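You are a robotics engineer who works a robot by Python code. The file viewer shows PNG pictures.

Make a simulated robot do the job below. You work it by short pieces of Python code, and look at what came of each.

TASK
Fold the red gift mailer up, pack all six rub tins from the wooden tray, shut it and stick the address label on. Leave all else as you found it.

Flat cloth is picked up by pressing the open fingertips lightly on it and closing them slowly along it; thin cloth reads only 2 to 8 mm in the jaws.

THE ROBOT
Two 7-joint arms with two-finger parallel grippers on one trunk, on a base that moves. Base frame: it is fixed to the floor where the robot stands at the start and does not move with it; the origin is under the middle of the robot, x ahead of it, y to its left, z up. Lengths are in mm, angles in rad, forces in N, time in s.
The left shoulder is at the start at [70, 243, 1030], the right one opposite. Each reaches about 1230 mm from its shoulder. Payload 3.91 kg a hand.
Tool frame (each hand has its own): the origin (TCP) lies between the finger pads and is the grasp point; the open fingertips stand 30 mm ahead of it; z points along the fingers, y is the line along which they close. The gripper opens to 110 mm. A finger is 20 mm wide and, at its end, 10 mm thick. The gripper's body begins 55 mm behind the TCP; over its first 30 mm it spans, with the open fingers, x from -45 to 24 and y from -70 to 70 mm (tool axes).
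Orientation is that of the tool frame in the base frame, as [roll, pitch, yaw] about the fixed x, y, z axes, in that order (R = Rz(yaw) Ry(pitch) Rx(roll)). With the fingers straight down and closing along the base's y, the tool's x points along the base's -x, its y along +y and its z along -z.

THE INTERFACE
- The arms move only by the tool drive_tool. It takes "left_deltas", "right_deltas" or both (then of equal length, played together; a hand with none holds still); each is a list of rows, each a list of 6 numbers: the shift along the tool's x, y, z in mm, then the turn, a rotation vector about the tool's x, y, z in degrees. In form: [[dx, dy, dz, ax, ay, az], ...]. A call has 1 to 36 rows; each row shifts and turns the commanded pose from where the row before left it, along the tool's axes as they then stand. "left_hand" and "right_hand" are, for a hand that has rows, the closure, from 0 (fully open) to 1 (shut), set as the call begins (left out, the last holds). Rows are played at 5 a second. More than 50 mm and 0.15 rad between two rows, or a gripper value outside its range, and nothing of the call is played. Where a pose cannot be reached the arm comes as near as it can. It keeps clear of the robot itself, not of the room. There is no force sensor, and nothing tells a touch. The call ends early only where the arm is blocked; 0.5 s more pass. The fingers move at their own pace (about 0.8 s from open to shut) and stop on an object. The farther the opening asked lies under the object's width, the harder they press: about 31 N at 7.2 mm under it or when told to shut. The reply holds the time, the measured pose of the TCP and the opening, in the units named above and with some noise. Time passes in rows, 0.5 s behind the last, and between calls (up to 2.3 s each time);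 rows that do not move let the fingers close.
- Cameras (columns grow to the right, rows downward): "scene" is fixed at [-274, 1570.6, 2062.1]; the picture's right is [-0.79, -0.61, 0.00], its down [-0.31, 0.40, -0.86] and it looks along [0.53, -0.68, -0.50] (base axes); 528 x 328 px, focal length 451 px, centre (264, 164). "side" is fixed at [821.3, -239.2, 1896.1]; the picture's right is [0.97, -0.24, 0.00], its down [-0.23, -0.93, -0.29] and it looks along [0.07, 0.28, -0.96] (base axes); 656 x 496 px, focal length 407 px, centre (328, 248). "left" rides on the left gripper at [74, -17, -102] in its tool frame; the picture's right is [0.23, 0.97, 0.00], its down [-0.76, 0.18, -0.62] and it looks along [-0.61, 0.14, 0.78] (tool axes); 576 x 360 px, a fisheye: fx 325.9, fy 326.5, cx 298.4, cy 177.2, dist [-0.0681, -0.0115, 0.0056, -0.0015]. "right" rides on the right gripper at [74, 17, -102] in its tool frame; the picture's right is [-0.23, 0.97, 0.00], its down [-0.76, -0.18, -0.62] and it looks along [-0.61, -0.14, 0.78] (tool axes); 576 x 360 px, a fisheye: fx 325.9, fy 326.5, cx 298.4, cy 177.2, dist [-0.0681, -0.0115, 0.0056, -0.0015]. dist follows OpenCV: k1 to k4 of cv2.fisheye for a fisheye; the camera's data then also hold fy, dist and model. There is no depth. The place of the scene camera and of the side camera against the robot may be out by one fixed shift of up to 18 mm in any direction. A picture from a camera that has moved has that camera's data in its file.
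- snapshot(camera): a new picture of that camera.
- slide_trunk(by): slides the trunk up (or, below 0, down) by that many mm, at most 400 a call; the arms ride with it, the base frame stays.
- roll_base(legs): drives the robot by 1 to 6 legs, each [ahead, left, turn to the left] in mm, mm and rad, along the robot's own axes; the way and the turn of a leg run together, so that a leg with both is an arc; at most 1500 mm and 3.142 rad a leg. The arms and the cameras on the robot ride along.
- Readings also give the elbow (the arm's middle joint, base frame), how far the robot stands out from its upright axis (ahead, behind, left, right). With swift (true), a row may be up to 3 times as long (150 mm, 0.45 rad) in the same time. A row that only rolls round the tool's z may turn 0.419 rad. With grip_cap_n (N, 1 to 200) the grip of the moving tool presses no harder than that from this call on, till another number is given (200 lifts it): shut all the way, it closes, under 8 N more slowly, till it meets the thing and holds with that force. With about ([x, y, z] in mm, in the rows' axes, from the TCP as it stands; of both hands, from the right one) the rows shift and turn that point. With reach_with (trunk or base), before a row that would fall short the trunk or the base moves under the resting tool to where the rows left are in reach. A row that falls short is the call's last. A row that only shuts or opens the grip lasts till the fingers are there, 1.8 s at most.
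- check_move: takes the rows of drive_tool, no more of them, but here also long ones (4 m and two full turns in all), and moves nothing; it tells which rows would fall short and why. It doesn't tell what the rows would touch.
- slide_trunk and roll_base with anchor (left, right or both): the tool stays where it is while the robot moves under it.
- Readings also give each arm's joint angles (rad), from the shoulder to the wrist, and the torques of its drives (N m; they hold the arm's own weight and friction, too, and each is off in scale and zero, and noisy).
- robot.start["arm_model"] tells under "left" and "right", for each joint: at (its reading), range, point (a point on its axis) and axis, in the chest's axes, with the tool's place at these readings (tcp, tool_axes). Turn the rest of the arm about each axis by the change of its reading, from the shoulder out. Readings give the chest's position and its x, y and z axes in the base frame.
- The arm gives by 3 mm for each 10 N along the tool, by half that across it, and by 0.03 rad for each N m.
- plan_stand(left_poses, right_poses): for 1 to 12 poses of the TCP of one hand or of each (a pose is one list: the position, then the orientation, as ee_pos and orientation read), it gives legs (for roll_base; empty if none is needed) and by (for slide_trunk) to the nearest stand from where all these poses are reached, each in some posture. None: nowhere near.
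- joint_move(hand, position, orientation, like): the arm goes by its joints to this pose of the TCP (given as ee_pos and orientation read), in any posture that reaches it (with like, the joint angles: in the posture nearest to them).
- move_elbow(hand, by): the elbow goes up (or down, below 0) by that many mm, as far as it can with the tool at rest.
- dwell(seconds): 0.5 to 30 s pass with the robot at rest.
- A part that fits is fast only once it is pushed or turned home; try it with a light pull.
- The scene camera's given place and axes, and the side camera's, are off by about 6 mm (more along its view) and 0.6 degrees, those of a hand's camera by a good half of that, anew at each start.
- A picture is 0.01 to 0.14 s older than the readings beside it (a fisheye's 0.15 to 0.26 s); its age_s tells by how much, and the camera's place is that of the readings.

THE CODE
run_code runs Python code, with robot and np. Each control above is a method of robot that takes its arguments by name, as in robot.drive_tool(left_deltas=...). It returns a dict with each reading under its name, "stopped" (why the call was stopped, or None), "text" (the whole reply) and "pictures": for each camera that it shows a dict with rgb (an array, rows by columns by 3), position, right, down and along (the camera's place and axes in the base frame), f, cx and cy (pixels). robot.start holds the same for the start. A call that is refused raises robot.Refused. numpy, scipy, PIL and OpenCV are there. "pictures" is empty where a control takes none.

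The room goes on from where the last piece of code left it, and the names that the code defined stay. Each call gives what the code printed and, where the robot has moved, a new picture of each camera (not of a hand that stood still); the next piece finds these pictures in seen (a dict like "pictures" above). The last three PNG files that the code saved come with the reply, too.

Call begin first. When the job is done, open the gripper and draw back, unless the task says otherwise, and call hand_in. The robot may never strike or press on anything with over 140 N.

Request:
begin()

```text
The code runs in /workdir/runs/start0.
t: 0.0
left_ee_pos: [786.1, 428.4, 1101.6]
left_orientation: [-3.141, -0.002, -3.141]
left_width: 109.9
left_joint angles: [1.684, 0.979, -1.213, 1.604, 1.651, -2.014, 0.654]
left_joint torques: [35.15, -5.85, 19.98, 2.1, 0.0, -0.03, 0.62]
left_elbow: [398.8, 672.0, 1077.7]
right_ee_pos: [640.7, -229.0, 1075.0]
right_orientation: [-3.138, -0.003, 3.141]
right_width: 109.9
right_joint angles: [1.576, 0.874, -1.072, 2.039, -1.333, 2.011, -1.923]
right_joint torques: [40.33, -0.69, 17.89, -5.89, 0.63, 0.45, -0.12]
right_elbow: [443.6, -635.6, 1047.6]
trunk travel left (down, up): [-475.0, 465.0]
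robot x, y, heading: [-0.4, -2.1, 0.001]
stands out: [854.0, 270.0, 765.0, 729.0]
chest position: [9.1, 1.0, 1029.4]
chest axes: [[1.0, 0.0, -0.0093], [0.0, 1.0, -0.0008], [0.0093, 0.0008, 1.0]]
at 0 s; pictures: scene, right, left, side
```

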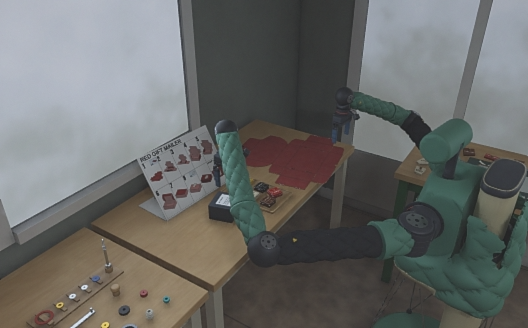

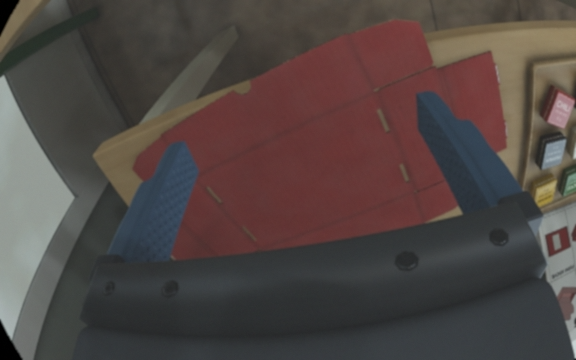

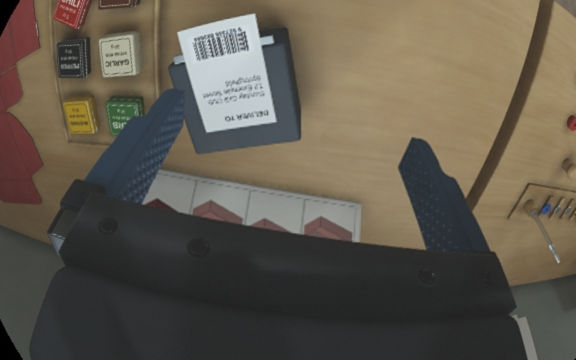

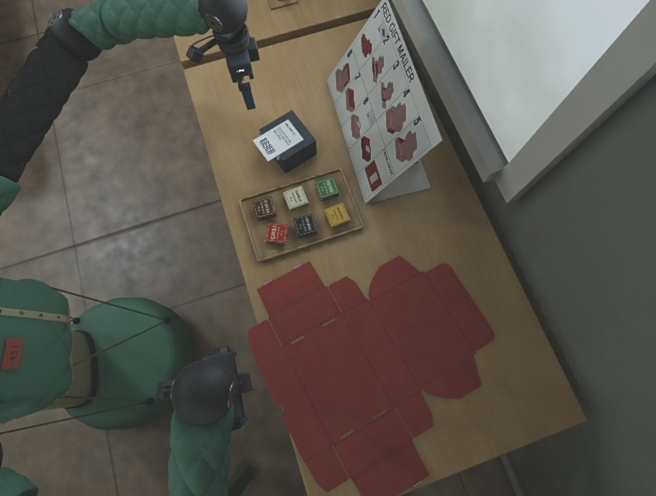

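```python
import numpy as np, cv2, json
from PIL import Image
print(robot.start.keys())
print(robot.start['arm_model'])
P=robot.start['pictures']
for k,v in P.items():
    print(k,{a:(b if a!='rgb' else b.shape) for a,b in v.items()})
def crop(pic,box,s,name):
    im=Image.fromarray(pic['rgb']).crop(box)
    im=im.resize((int(im.width*s),int(im.height*s)),Image.LANCZOS); im.save(name)
crop(P['side'],(230,230,520,496),4,'a.png')
crop(P['side'],(230,0,460,270),4,'b.png')
crop(P['scene'],(120,100,370,250),5,'c.png')
```

```text
dict_keys(['stopped', 'text', 't', 'left_ee_pos', 'left_orientation', 'left_width', 'left_joint angles', 'left_joint torques', 'left_elbow', 'right_ee_pos', 'right_orientation', 'right_width', 'right_joint angles', 'right_joint torques', 'right_elbow', 'trunk travel left (down, up)', 'robot x, y, heading', 'stands out', 'chest position', 'chest axes', 'pictures', 'arm_model'])
{'left': {'at': [1.68442, 0.97896, -1.21265, 1.60448, 1.65161, -2.01359, 0.65485], 'range': [[-1.15192, 2.96706], [-0.40143, 2.56563], [-2.56563, 2.56563], [0.03491, 2.51327], [-2.86234, 2.86234], [-2.00713, 2.00713], [-3.00197, 3.00197]], 'point': [[60.4, 155.0, 1.4], [60.4, 241.6, 1.5], [150.2, 376.3, 12.7], [386.8, 671.0, 55.3], [521.6, 613.3, 128.7], [762.4, 426.4, 278.1], [763.4, 426.5, 223.1]], 'axis': [[0.0, -1.0, -0.0008], [-0.1226, -0.0008, 0.9925], [-0.5536, -0.8299, -0.0691], [0.4035, -0.1948, -0.894], [-0.7095, 0.5504, -0.4402], [-0.6085, -0.7935, -0.0115], [-0.0173, -0.0011, 0.9998]], 'slides': [False, False, False, False, False, False, False], 'tcp': [765.7, 426.6, 88.2], 'tool_axes': [[-0.9998, -0.0006, -0.0173], [-0.0006, 1.0, 0.0011], [0.0173, 0.0011, -0.9998]]}, 'right': {'at': [1.57603, 0.87493, -1.07181, 2.03907, -1.33308, 2.01132, -1.92388], 'range': [[-1.15192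, 2.96706], [-0.40143, 2.56563], [-2.56563, 2.56563], [0.03491, 2.51327], [-2.86234, 2.86234], [-2.00713, 2.00713], [-3.00197, 3.00197]], 'point': [[60.4, -156.7, 1.2], [60.4, -243.4, 1.1], [164.4, -367.9, 2.5], [431.8, -637.5, 23.9], [513.1, -518.0, 101.5], [616.8, -230.0, 248.2], [617.8, -230.0, 193.2]], 'axis': [[0.0, -1.0, -0.0008], [0.0145, 0.0008, -0.9999], [0.641, -0.7675, 0.0087], [-0.38, -0.3075, 0.8724], [0.3057, 0.8484, 0.4322], [-0.938, 0.3463, -0.0164], [0.0176, 0.0004, -0.9998]], 'slides': [False, False, False, False, False, False, False], 'tcp': [620.2, -229.9, 58.2], 'tool_axes': [[-0.9998, 0.0005, -0.0176], [0.0005, 1.0, 0.0004], [0.0176, 0.0004, -0.9998]]}}
scene {'position': array([-274. , 1570.6, 2062.1]), 'right': array([-0.7914, -0.6112,  0.    ]), 'down': array([-0.3083,  0.3992, -0.8635]), 'along': array([ 0.5278, -0.6834, -0.5044]), 'f': 450.6, 'cx': 264.0, 'cy': 164.0, 'age_s': 0.052, 'rgb': (328, 528, 3)}
right {'position': array([ 566.4, -211.3, 1177.8]), 'right': array([ 0.2263,  0.974 , -0.0028]), 'down': array([ 0.7623, -0.1753,  0.623 ]), 'along': array([ 0.6063, -0.1431, -0.7822]), 'f': 325.9, 'cx': 298.4, 'cy': 177.2, 'fy': 326.5, 'dist': array([-0.0681, -0.0115,  0.0056, -0.0015]), 'model': 'fisheye', 'age_s': 0.211, 'rgb': (360, 576, 3)}
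left {'position': array([ 712.7,  411.3, 1204.2]), 'right': array([-2.281e-01,  9.736e-01,  4.000e-04]), 'down': array([0.7628, 0.1785, 0.6215]), 'along': array([ 0.605 ,  0.142 , -0.7834]), 'f': 325.9, 'cx': 298.4, 'cy': 177.2, 'fy': 326.5, 'dist': array([-0.0681, -0.0115,  0.0056, -0.0015]), 'model': 'fisheye', 'age_s': 0.167, 'rgb': (360, 576, 3)}
side {'position': array([ 821.3, -239.2, 1896.1]), 'right': array([ 0.9705, -0.2409,  0.    ]), 'down': array([-0.2308, -0.9296, -0.2875]), 'along': array([ 0.0693,  0.279 , -0.9578]), 'f': 406.8, 'cx': 328.0, 'cy': 248.0, 'age_s': 0.025, 'rgb': (496, 656, 3)}
at 0 s; pictures: a.png, b.png, c.png
```

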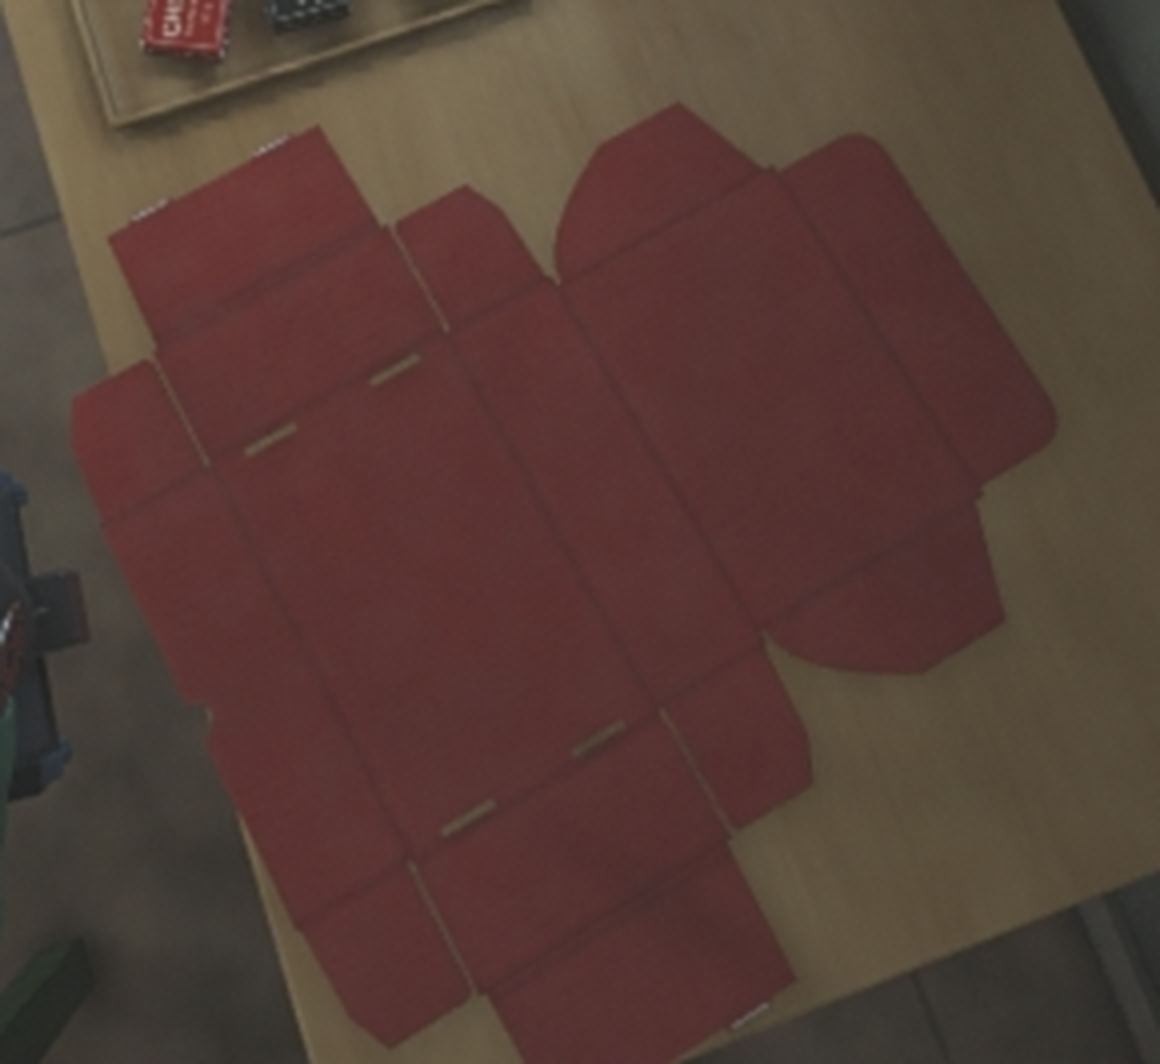

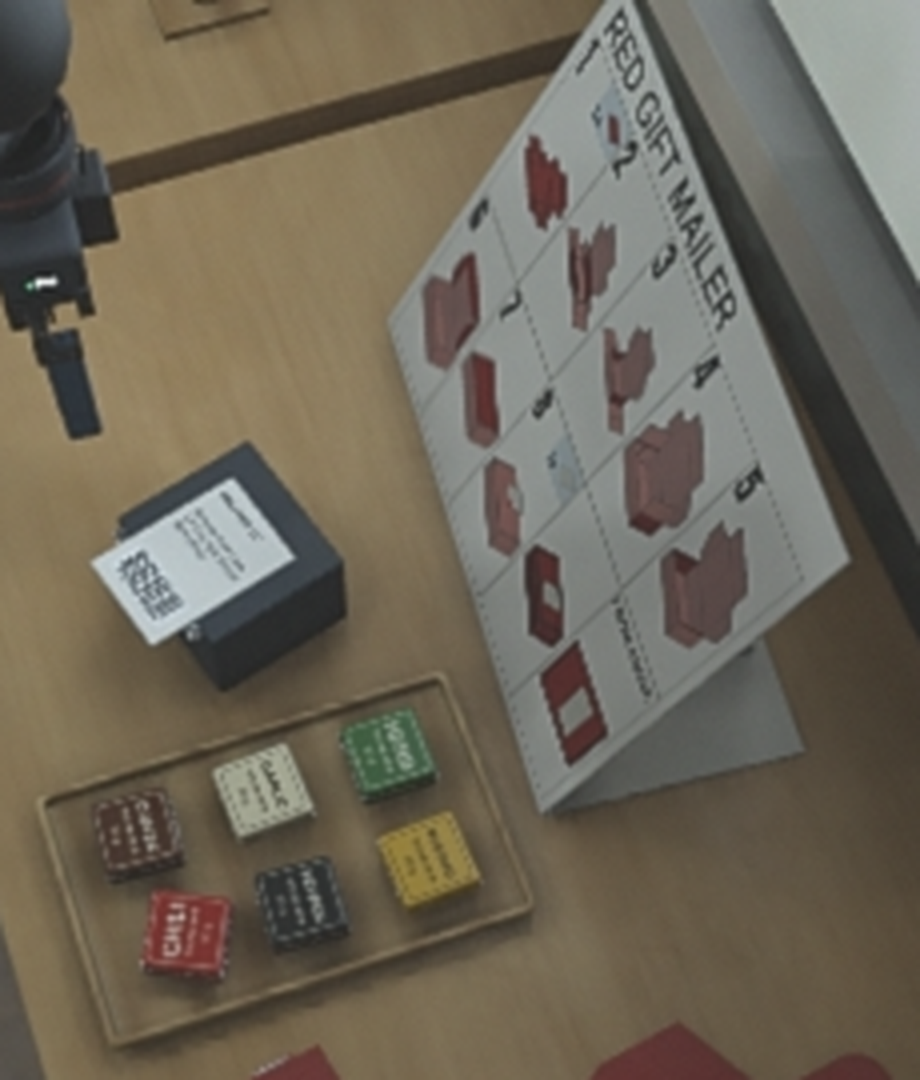

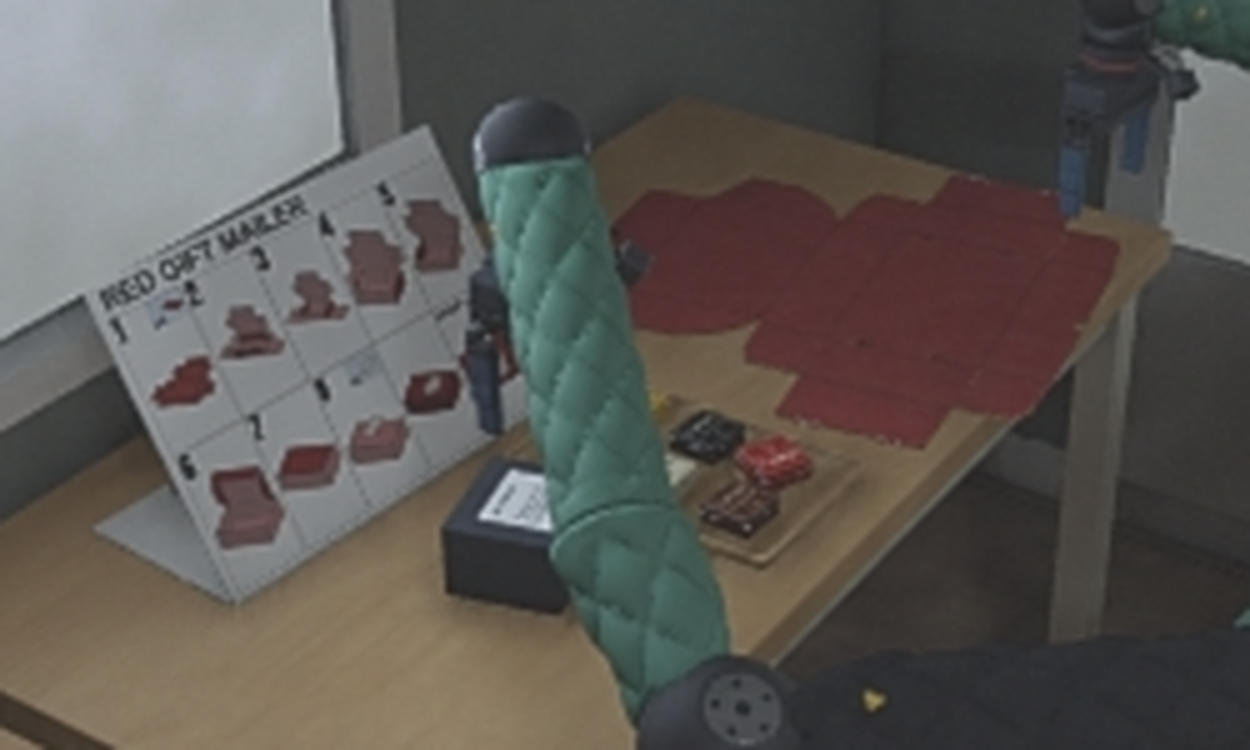

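```python
lib = r'''
import numpy as np, cv2, json, time
from PIL import Image, ImageDraw
from scipy.spatial.transform import Rotation as Rot, Slerp
np.set_printoptions(precision=1,suppress=True,linewidth=160)
def nrm(v):
    v=np.array(v,float); return v/np.linalg.norm(v)
def camR(p): return np.stack([p['right'],p['down'],p['along']],1)
def ray(p,u,v):
    if p.get('model')=='fisheye':
        K=np.array([[p['f'],0,p['cx']],[0,p['fy'],p['cy']],[0,0,1.]])
        xd=(u-p['cx'])/p['f']; yd=(v-p['cy'])/p['fy']; td=np.hypot(xd,yd); k=p['dist']; t=td
        for i in range(20):
            fv=t*(1+k[0]*t**2+k[1]*t**4+k[2]*t**6+k[3]*t**8)-td
            t-=fv/(1+3*k[0]*t**2+5*k[1]*t**4+7*k[2]*t**6+9*k[3]*t**8)
        s=np.sin(t)/max(td,1e-9); d=np.array([xd*s,yd*s,np.cos(t)])
    else:
        d=nrm([(u-p['cx'])/p['f'],(v-p['cy'])/p['f'],1])
    return np.array(p['position'],float), nrm(camR(p)@d)
def proj(p,X):
    X=np.array(X,float); c=(X-p['position'])@camR(p)
    if p.get('model')=='fisheye':
        r=np.hypot(c[...,0],c[...,1]); t=np.arctan2(r,c[...,2]); k=p['dist']
        td=t*(1+k[0]*t**2+k[1]*t**4+k[2]*t**6+k[3]*t**8); s=td/np.maximum(r,1e-9)
        return np.stack([p['cx']+p['f']*c[...,0]*s,p['cy']+p['fy']*c[...,1]*s],-1)
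    return np.stack([p['cx']+p['f']*c[...,0]/c[...,2],p['cy']+p['f']*c[...,1]/c[...,2]],-1)
def onz(p,u,v,z):
    o,d=ray(p,u,v); return o+d*(z-o[2])/d[2]
def tri(obs):
    A=np.zeros((3,3));b=np.zeros(3);rs=[]
    for p,u,v in obs:
        o,d=ray(p,u,v); M=np.eye(3)-np.outer(d,d); A+=M;b+=M@o; rs.append((o,M))
    X=np.linalg.solve(A,b)
    return X,np.array([np.linalg.norm(M@(X-o)) for o,M in rs])
def crop(pic,box,s,name,gain=1.0):
    a=np.clip(pic['rgb'].astype(float)*gain,0,255).astype(np.uint8)
    im=Image.fromarray(a)
    if box is not None: im=im.crop(box)
    im=im.resize((int(im.width*s),int(im.height*s)),Image.LANCZOS); im.save(name); return im
def warp(p,O,ex,ey,w,h,s,gain=1.0):
    # picture of plane: pixel (i,j) = O+ex*i/s+ey*j/s
    i,j=np.meshgrid(np.arange(int(w*s))/s,np.arange(int(h*s))/s)
    X=np.array(O,float)+i[...,None]*np.array(ex,float)+j[...,None]*np.array(ey,float)
    uv=proj(p,X).astype(np.float32)
    a=cv2.remap(p['rgb'],uv[...,0],uv[...,1],cv2.INTER_CUBIC)
    return np.clip(a.astype(float)*gain,0,255).astype(np.uint8)
def top(p,z,x0,x1,y0,y1,s,name=None,gain=1.3,grid=50):
    # view from above: up = +x, left = +y
    a=warp(p,[x1,y1,z],[0,-1,0],[-1,0,0],y1-y0,x1-x0,s,gain)
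    im=Image.fromarray(a); d=ImageDraw.Draw(im,'RGBA')
    if grid:
        for x in range(int(np.ceil(x0/grid))*grid,int(x1)+1,grid):
            d.line([(0,(x1-x)*s),(im.width,(x1-x)*s)],fill=(0,255,255,50)); d.text((2,(x1-x)*s),str(x),fill=(255,255,0))
        for y in range(int(np.ceil(y0/grid))*grid,int(y1)+1,grid):
            d.line([((y1-y)*s,0),((y1-y)*s,im.height)],fill=(0,255,255,50)); d.text(((y1-y)*s+2,2),str(y),fill=(255,255,0))
    if name: im.save(name)
    return im
def rpy2R(o): return Rot.from_euler('xyz',o).as_matrix()
def R2rpy(R): return Rot.from_matrix(R).as_euler('xyz')
def RZX(z,x=None,y=None):
    z=nrm(z)
    if x is not None:
        x=np.array(x,float); x=nrm(x-z*(x@z)); y=np.cross(z,x)
    else:
        y=np.array(y,float); y=nrm(y-z*(y@z)); x=np.cross(y,z)
    return np.stack([x,y,z],1)
def rot(ax,deg): return Rot.from_rotvec(nrm(ax)*np.radians(deg)).as_matrix()
'''
open('lib.py','w').write(lib); exec(lib)
S0=robot.start['pictures']
def sd(u,v,box,s): return (box[0]+(u+.5)/s-.5, box[1]+(v+.5)/s-.5)
A=(230,230);B=(230,0);C=(120,100)
pts={'card_bl':((390,320,B,4),(237,602,C,5)),'card_tr':((848,560,B,4),(428,127,C,5)),
'Lflap_front':((108,238,A,4),(922,448,C,5)),'Lflap_back':((320,126,A,4),(778,412,C,5)),
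'tray_fl':((42,802,B,4),(760,565,C,5))}
for k,(a,b) in pts.items():
    print(k,tri([(S0['side'],*sd(*a)),(S0['scene'],*sd(*b))]))
print(tri([(S0['side'],585,420),(S0['scene'],*sd(680,98,C,5))]))
print(tri([(S0['side'],*sd(108,238,A,4)),(S0['right'],491,51)]))
print(tri([(S0['side'],*sd(270,440,A,4)),(S0['right'],383,120)]))
print(tri([(S0['side'],*sd(468,818,A,4)),(S0['right'],214,195)]))
```

```text
card_bl (array([1023.1,  582.7,  858.9]), array([0.6, 0.6]))
card_tr (array([1175.2,  166. , 1116.9]), array([1.4, 1.4]))
Lflap_front (array([690.4,   2.1, 850.6]), array([0.9, 0.9]))
Lflap_back (array([839.4,  40.1, 853.6]), array([1.5, 1.5]))
tray_fl (array([695.3, 257.3, 856.5]), array([1.6, 1.6]))
(array([1391.3, -498.1,  845.5]), array([0.7, 0.7]))
(array([689.6,   2.5, 838.2]), array([2.4, 2.4]))
(array([ 763.6, -151.5,  842.7]), array([2.9, 2.9]))
(array([ 828.3, -392.5,  846.7]), array([1.9, 1.9]))
at 0 s; pictures: none, as the robot has not moved
```

```python
lib2=r'''
def meas(r,h): return np.array(r[h+'_ee_pos'],float), rpy2R(r[h+'_orientation'])
def interp(p0,R0,p1,R1,step,astep,nmin=1):
    d=np.linalg.norm(p1-p0); rv=Rot.from_matrix(R0.T@R1).as_rotvec(); a=np.linalg.norm(rv)
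    n=max(nmin,int(np.ceil(d/step-1e-9)),int(np.ceil(a/astep-1e-9)))
    return [(p0+(p1-p0)*k/n, R0@Rot.from_rotvec(rv*k/n).as_matrix()) for k in range(1,n+1)]
def path(h,wps,step=30,astep=0.12,start=None):
    p,R=start if start is not None else CMD[h]; out=[]
    for w in wps:
        if isinstance(w,tuple): q,Q=w
        else: q,Q=w,None
        q=p if q is None else np.array(q,float); Q=R if Q is None else Q
        out+=interp(p,R,q,Q,step,astep); p,R=q,Q
    return out
def torows(start,poses):
    p,R=start; rows=[]
    for q,Q in poses:
        rows.append([float(x) for x in list(R.T@(q-p))+list(np.degrees(Rot.from_matrix(R.T@Q).as_rotvec()))]); p,R=q,Q
    return rows
def status(r=None,hs=('left','right')):
    r=r or LAST
    for h in hs:
        p,R=meas(r,h); c,C=CMD[h]
        print(h,'p',p,'err',p-c,'aerr',np.degrees(Rot.from_matrix(R@C.T).as_rotvec()),'w',r[h+'_width'],'z',np.round(R[:,2],2).tolist(),'q',np.round(r[h+'_joint angles'],2).tolist(),'elb',np.round(r[h+'_elbow']).tolist())
def play(L=None,R=None,lg=None,rg=None,quiet=False,**kw):
    global LAST
    n=max(len(L or []),len(R or []))
    P={}
    for h,X in (('left',L),('right',R)):
        if X: P[h]=list(X)+[X[-1]]*(n-len(X))
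    for i in range(0,n,36):
        a=dict(kw)
        for h in P:
            a[h+'_deltas']=torows(CMD[h],P[h][i:i+36])
        if lg is not None: a['left_hand']=float(lg)
        if rg is not None: a['right_hand']=float(rg)
        r=robot.drive_tool(**a); LAST=r
        for h in P: CMD[h]=P[h][i:i+36][-1]
        if r['stopped']:
            print('STOPPED',r['stopped']); print(r['text'][:600]); status(r)
            for h in P: CMD[h]=meas(r,h)
            raise RuntimeError('stopped')
    if not quiet: status(r,list(P))
    return r
def go(h,wps,step=30,astep=0.12,g=None,**kw):
    if not isinstance(wps,list): wps=[wps]
    X=path(h,wps,step,astep)
    return play(L=X,lg=g,**kw) if h=='left' else play(R=X,rg=g,**kw)
def rel(h,d,**kw): return go(h,[(CMD[h][0]+np.array(d,float),None)],**kw)
def G(w): return float(np.clip(1-w/110.,0,1))
def grip(h,w,**kw):
    X=[CMD[h]]
    return play(L=X,lg=G(w),**kw) if h=='left' else play(R=X,rg=G(w),**kw)
def chk(h,wps,start=None):
    X=path(h,wps,100,0.3)
    if len(X)>36: X=path(h,wps,4000,3)
    r=robot.check_move(**{h+'_deltas':torows(CMD[h],X)}); print(h,r['text'][:700]); return r
def snap(c):
    r=robot.snapshot(camera=c); return r['pictures'][c]
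def sync(h=None):
    for k in ([h] if h else ['left','right']): CMD[k]=meas(LAST,k)
DOWN=np.array([[-1,0,0],[0,1,0],[0,0,-1.]])
'''
open('lib2.py','w').write(lib2); exec(lib2)
LAST=robot.start
CMD={'left':(np.array([786.1,428.4,1101.6]),DOWN.copy()),'right':(np.array([640.7,-229.0,1075.0]),DOWN.copy())}
a=np.radians(53)
R=rot([0,0,1],-8)@RZX([np.cos(a),0,-np.sin(a)],y=[0,1,0])
p=np.array([810,375,1160])+R@np.array([-74,17,102])
print(p)
chk('left',[(p,R)])
go('left',[(p,R)])
```

```text
[ 931.7  375.1 1123.1]
left every row is in reach
left p [ 930.9  374.7 1124.4] err [-0.8 -0.4  1.3] aerr [0.  0.1 0.1] w 109.9 z [0.59, -0.08, -0.8] q [1.7, 0.91, -1.28, 1.56, 1.33, -1.4, 0.5] elb [426.0, 650.0, 1089.0]
at 2 s; pictures: scene, left, side
```

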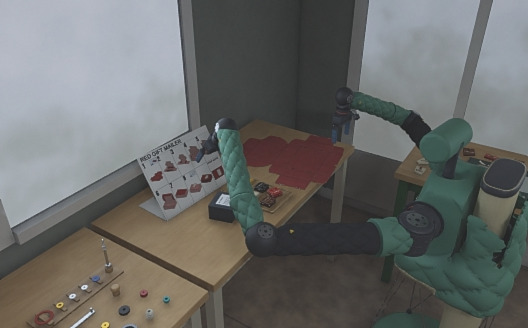

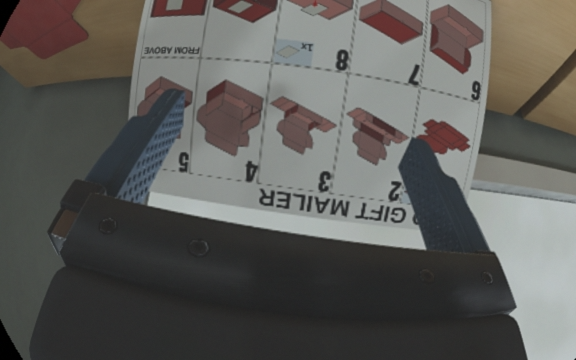

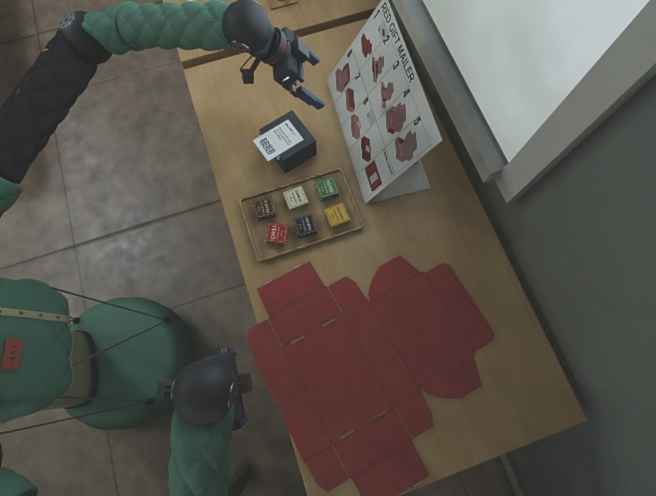

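```python
sp=seen['side']
X,e=tri([(sp,*sd(545,812,B,4)),(S0['left'],*(120,165))]) 
br=onz(sp,*sd(545,812,B,4),850); bl=onz(sp,*sd(390,320,B,4),850); print(br,bl)
tr=np.array([1175.2,166.,1116.9])
ex=nrm(br-bl); up=tr-br; up=nrm(up-ex*(up@ex)); nn=np.cross(ex,up); print(ex*100,up*100,nn*100,np.linalg.norm(tr-br),np.linalg.norm(br-bl))
views={}
def lookcard(u,v,dist):
    T=bl+ex*u+up*v
    cam=T+nn*dist
    a=np.radians(53)
    R=rot([0,0,1],-8)@RZX([np.cos(a),0,-np.sin(a)],y=[0,1,0])
    p=cam+R@np.array([-74,17,102])
    tips=[p+R@np.array([sx,sy,30]) for sx in(-10,10) for sy in(-65,65)]
    print(p,[round((t-bl)@nn) for t in tips])
    return p,R
for (u,v) in [(130,190),(310,190),(310,80),(130,80)]: lookcard(u,v,205)
```

```text
[1030.8  167.9  850. ] [1024.3  589.2  850. ]
[   1.6 -100.     0. ] [47.6  0.7 88. ] [-87.9  -1.4  47.6] 303.46017123685846 421.39514726915155
[1058.   457.9 1077.7] [58, 40, 66, 49]
[1060.8  278.  1077.7] [58, 40, 66, 49]
[1008.5  277.1  981. ] [58, 40, 66, 49]
[1005.7  457.1  981. ] [58, 40, 66, 49]
at 2 s; pictures: none, as the robot has not moved
```

```python
for i,(u,v) in enumerate([(130,190),(310,190),(310,80),(130,80)]):
    p,R=lookcard(u,v,220)
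    go('left',[(p,R)],step=25)
    views[i]=snap('left')
ims=[warp(views[i],bl+up*310-ex*10,ex,-up,440,320,3,1.4) for i in range(4)]
Image.fromarray(np.hstack([ims[0][:520,:680],ims[1][:520,600:]])).save('a.png')
Image.fromarray(np.hstack([ims[3][440:,:680],ims[2][440:,600:]])).save('b.png')
```

```text
[1044.8  457.7 1084.9] [73, 55, 81, 64]
left p [1044.4  456.8 1087.7] err [-0.4 -0.9  2.8] aerr [-0.1 -0.  -0.1] w 109.9 z [0.6, -0.09, -0.8] q [1.66, 0.81, -1.28, 1.18, 1.34, -1.29, 0.22] elb [465.0, 608.0, 1079.0]
[1047.6  277.7 1084.9] [73, 55, 81, 64]
left p [1046.3  278.1 1087. ] err [-1.3  0.4  2.1] aerr [ 0. -0.  0.] w 109.9 z [0.6, -0.08, -0.8] q [1.69, 0.65, -1.32, 1.28, 1.26, -1.32, 0.48] elb [519.0, 541.0, 1088.0]
[995.3 276.9 988.1] [73, 55, 81, 64]
left p [995.1 275.6 990. ] err [-0.2 -1.3  1.9] aerr [ 0.  -0.1 -0. ] w 109.9 z [0.6, -0.08, -0.8] q [1.57, 0.77, -1.35, 1.51, 1.18, -1.25, 0.62] elb [487.0, 589.0, 1040.0]
[992.5 456.9 988.1] [73, 55, 81, 64]
left p [991.8 457.  989.4] err [-0.7  0.1  1.3] aerr [-0.  -0.1  0. ] w 109.9 z [0.6, -0.08, -0.8] q [1.5, 0.94, -1.25, 1.43, 1.27, -1.2, 0.34] elb [418.0, 658.0, 1030.0]
at 11 s; pictures: scene, left, side, a.png, b.png
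```

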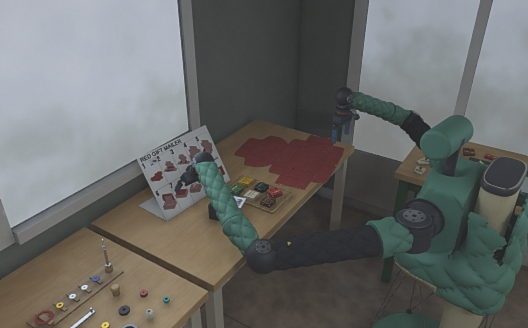

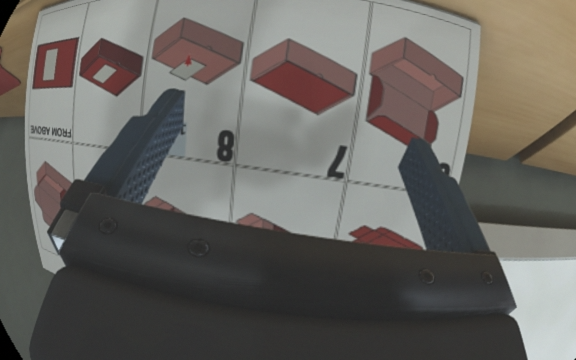

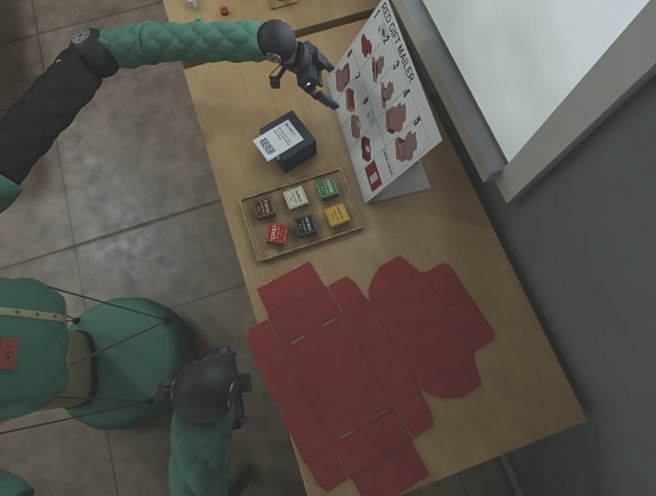

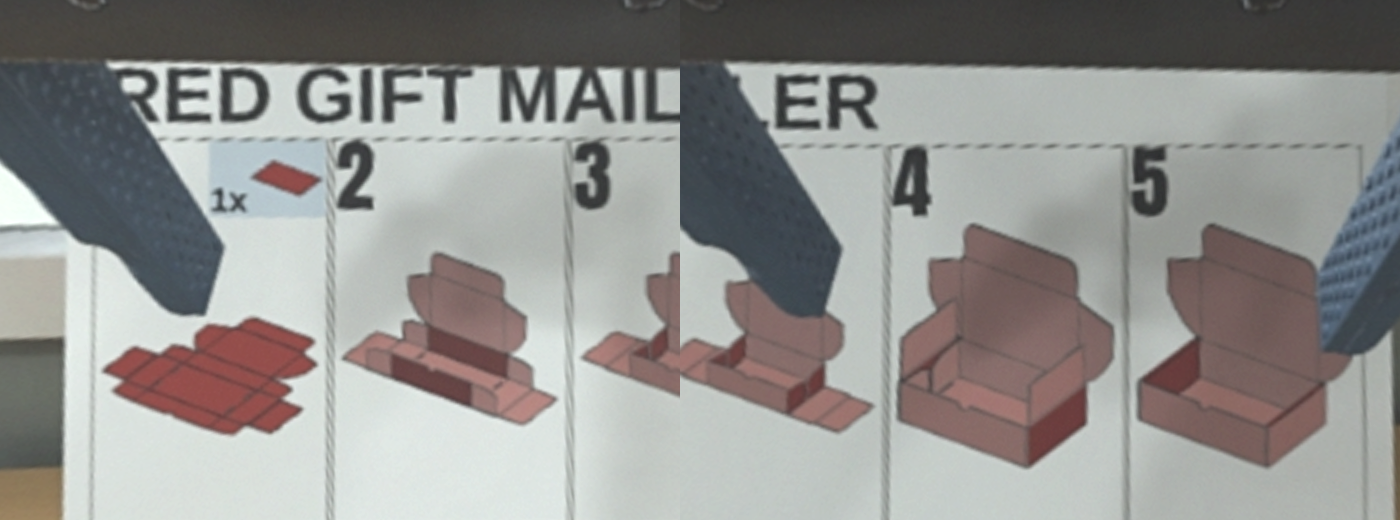

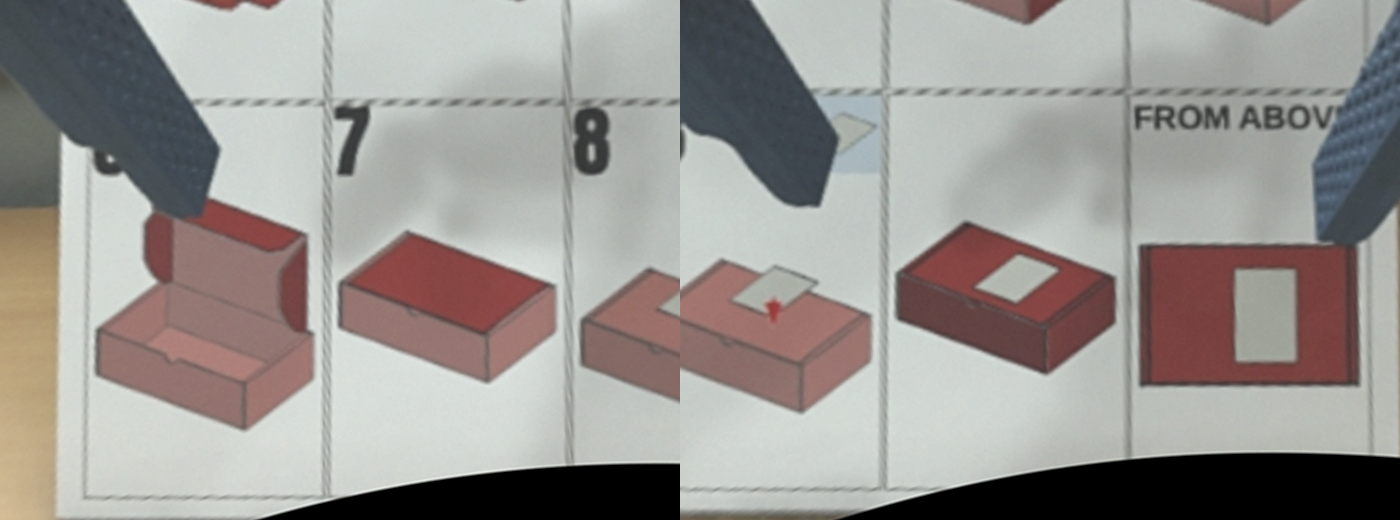

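```python
go('left',[(np.array([900,440,1100]),None),(np.array([800,380,1100]),DOWN)])
top(seen['side'],848,600,1400,-620,300,1.4,'a.png',1.5)
```

```text
left p [ 799.8  378.  1102.1] err [-0.2 -2.   2.1] aerr [-0.1 -0.1 -0.2] w 109.9 z [0.0, -0.0, -1.0] q [1.78, 0.93, -1.37, 1.6, 1.71, -1.93, 0.71] elb [414.0, 656.0, 1119.0]
at 14 s; pictures: scene, left, side, a.png
```

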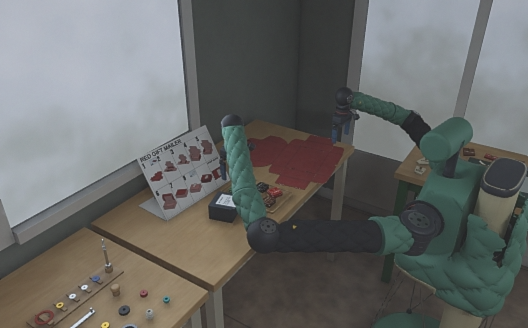

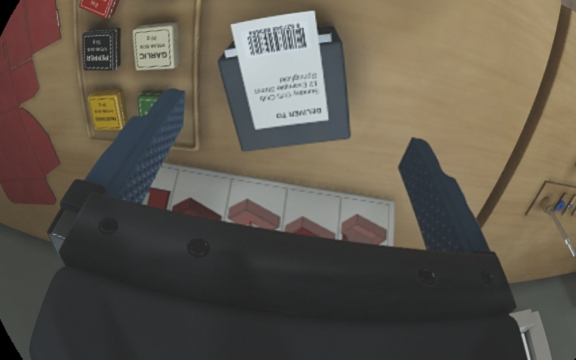

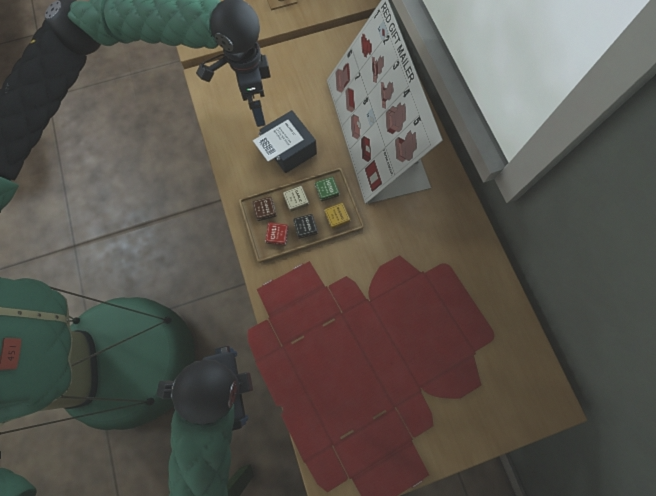

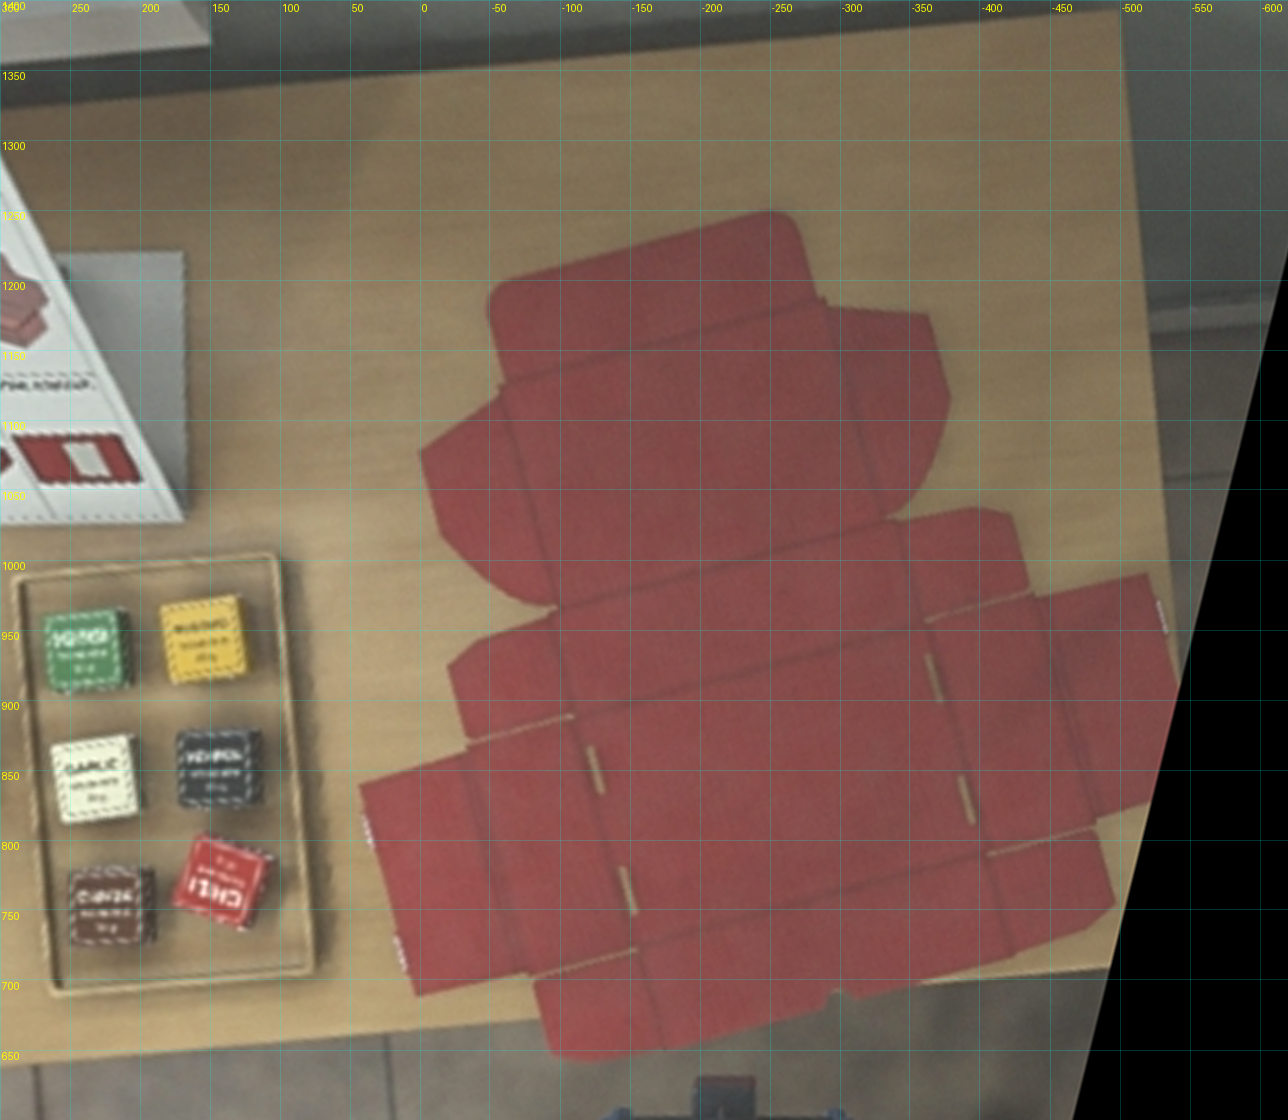

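```python
crop(seen['scene'],(300,60,528,328),4,'a.png',1.4)
print(robot.slide_trunk(by=150)['text'])
```

```text
t: 16.2
left_ee_pos: [801.2, 378.5, 1252.7]
left_orientation: [-3.14, 0.001, 3.139]
left_width: 109.9
left_joint angles: [1.789, 0.934, -1.377, 1.607, 1.717, -1.923, 0.71]
left_joint torques: [36.21, -7.94, 20.67, 0.91, -0.02, -0.14, 0.61]
left_elbow: [413.1, 656.2, 1269.4]
right_ee_pos: [642.2, -229.3, 1222.6]
right_orientation: [-3.138, -0.005, 3.141]
right_width: 109.9
right_joint angles: [1.557, 0.876, -1.063, 2.047, -1.342, 2.012, -1.923]
right_joint torques: [40.35, 0.2, 17.92, -5.36, 0.69, 0.53, -0.05]
right_elbow: [441.9, -639.3, 1198.6]
trunk travel left (down, up): [-631.0, 309.0]
robot x, y, heading: [-0.4, -2.1, 0.001]
stands out: [866.0, 270.0, 746.0, 729.0]
chest position: [11.4, 0.8, 1185.5]
chest axes: [[1.0, 0.0, -0.0098], [0.0, 1.0, -0.0006], [0.0098, 0.0006, 1.0]]
at 16 s; pictures: scene, right, left, side, a.png
```

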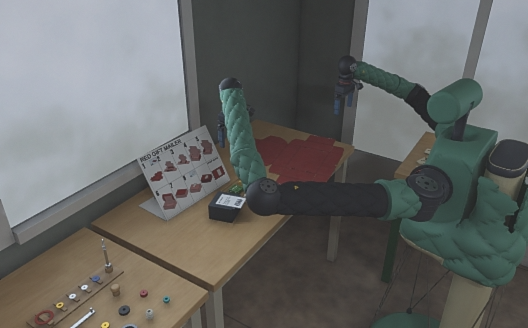

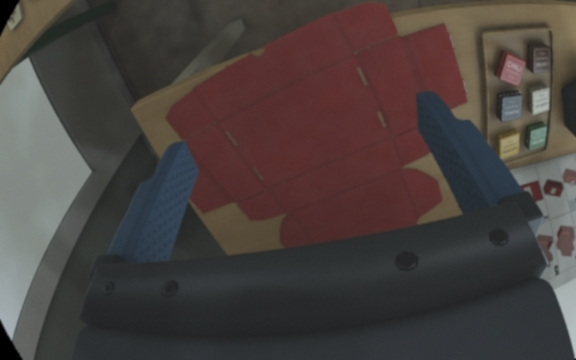

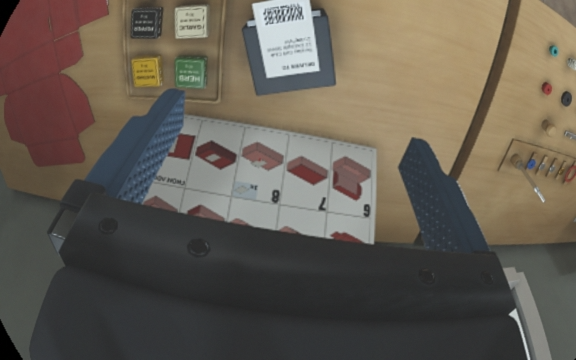

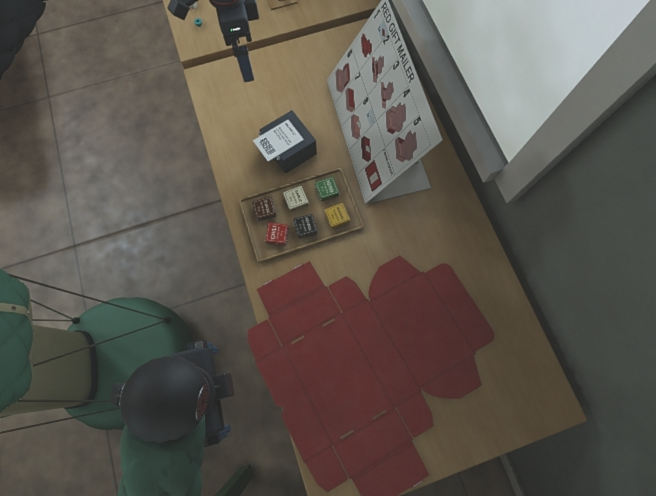

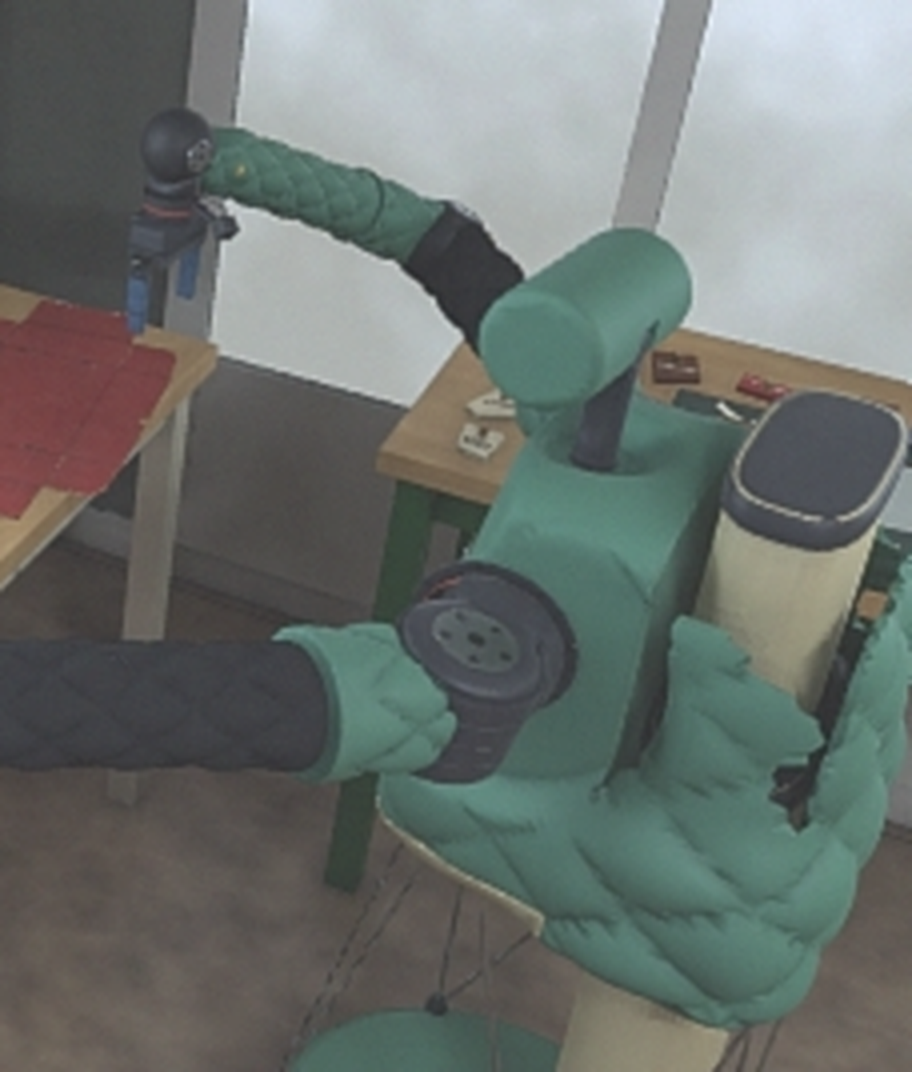

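```python
sc=S0['scene'];D=(300,60)
print('green leg',onz(sc,*sd(345,890,D,4),0))
print('table leg',onz(sc,*sd(122,803,D,4),0))
print('wall floor',onz(sc,*sd(100,560,D,4),0),onz(sc,*sd(370,655,D,4),0),onz(sc,*sd(905,835,D,4),0))
for z in (750,800,850): print('green table corner',onz(sc,*sd(380,452,D,4),z),onz(sc,*sd(680,328,D,4),z))
print('base front',onz(S0['side'],192,350,150),onz(S0['side'],192,350,50), onz(S0['side'],110,430,100))
print('green leg side',onz(S0['side'],248,470,0))
```

```text
green leg [ 383.3 -529.     0. ]
table leg [ 760.6 -487.4    0. ]
wall floor [ 1155.4 -1072.7     0. ] [  600.5 -1113.3     0. ] [ -284.4 -1199.1     0. ]
green table corner [ 462.7 -577.8  750. ] [  243.3 -1221.6   750. ]
green table corner [ 434.6 -495.9  800. ] [  223.6 -1115.2   800. ]
green table corner [ 406.5 -414.   850. ] [  203.9 -1008.8   850. ]
base front [290.6 -24.8 150. ] [260.2 -12.5  50. ] [ -94.6 -252.1  100. ]
green leg side [ 400.3 -547.    -0. ]
at 16 s; pictures: none, as the robot has not moved
```

```python
LAST=play(R=[CMD['right']],quiet=True); sync(); CMD['left']=(CMD['left'][0],DOWN.copy()) if False else CMD['left']
V=[]
def TOOL(yaw,tilt=0,roll=0):
    # yaw about z; tilt>0: fingers point forward (along yaw direction); roll about tool z
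    return rot([0,0,1],yaw)@rot([0,1,0],-tilt)@DOWN@rot([0,0,1],roll)
for p,R in [([760,-150,1000],TOOL(15,-15)),([830,-380,1000],TOOL(15,-15)),([1000,-330,1020],TOOL(15,-5)),([950,-100,1020],TOOL(15,-5))]:
    chk('right',[(np.array(p,float),R)])
    go('right',[(np.array(p,float),R)])
    V.append(snap('right'))
Image.fromarray(np.vstack([np.hstack([V[0]['rgb'],V[1]['rgb']]),np.hstack([V[2]['rgb'],V[3]['rgb']])])).point(lambda x:min(255,x*1.6)).resize((1728,1080),Image.LANCZOS).save('a.png')
```

```text
right every row is in reach
right p [ 761.  -147.2 1000.8] err [1.  2.8 0.8] aerr [-0.1 -0.  -0. ] w 109.9 z [-0.25, -0.07, -0.97] q [1.51, 0.67, -1.5, 1.72, -1.43, 1.79, -2.33] elb [516.0, -554.0, 1173.0]
right every row is in reach
right p [ 832.3 -378.3 1001.5] err [2.3 1.7 1.5] aerr [ 0.2 -0.   0. ] w 109.9 z [-0.25, -0.06, -0.97] q [1.53, 0.88, -1.5, 1.52, -1.5, 1.85, -2.75] elb [444.0, -632.0, 1174.0]
right every row is in reach
right p [1002.3 -327.6 1022.4] err [2.3 2.4 2.4] aerr [0.3 0.2 0. ] w 109.9 z [-0.09, -0.02, -1.0] q [1.56, 0.58, -1.47, 1.04, -1.61, 1.73, -2.95] elb [542.0, -508.0, 1186.0]
right every row is in reach
right p [ 952.4  -99.  1021.5] err [2.4 1.  1.5] aerr [ 0.1 -0.2 -0. ] w 109.9 z [-0.08, -0.02, -1.0] q [1.56, 0.42, -1.47, 1.22, -1.58, 1.72, -2.6] elb [580.0, -425.0, 1180.0]
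at 27 s; pictures: scene, right, side, a.png
```

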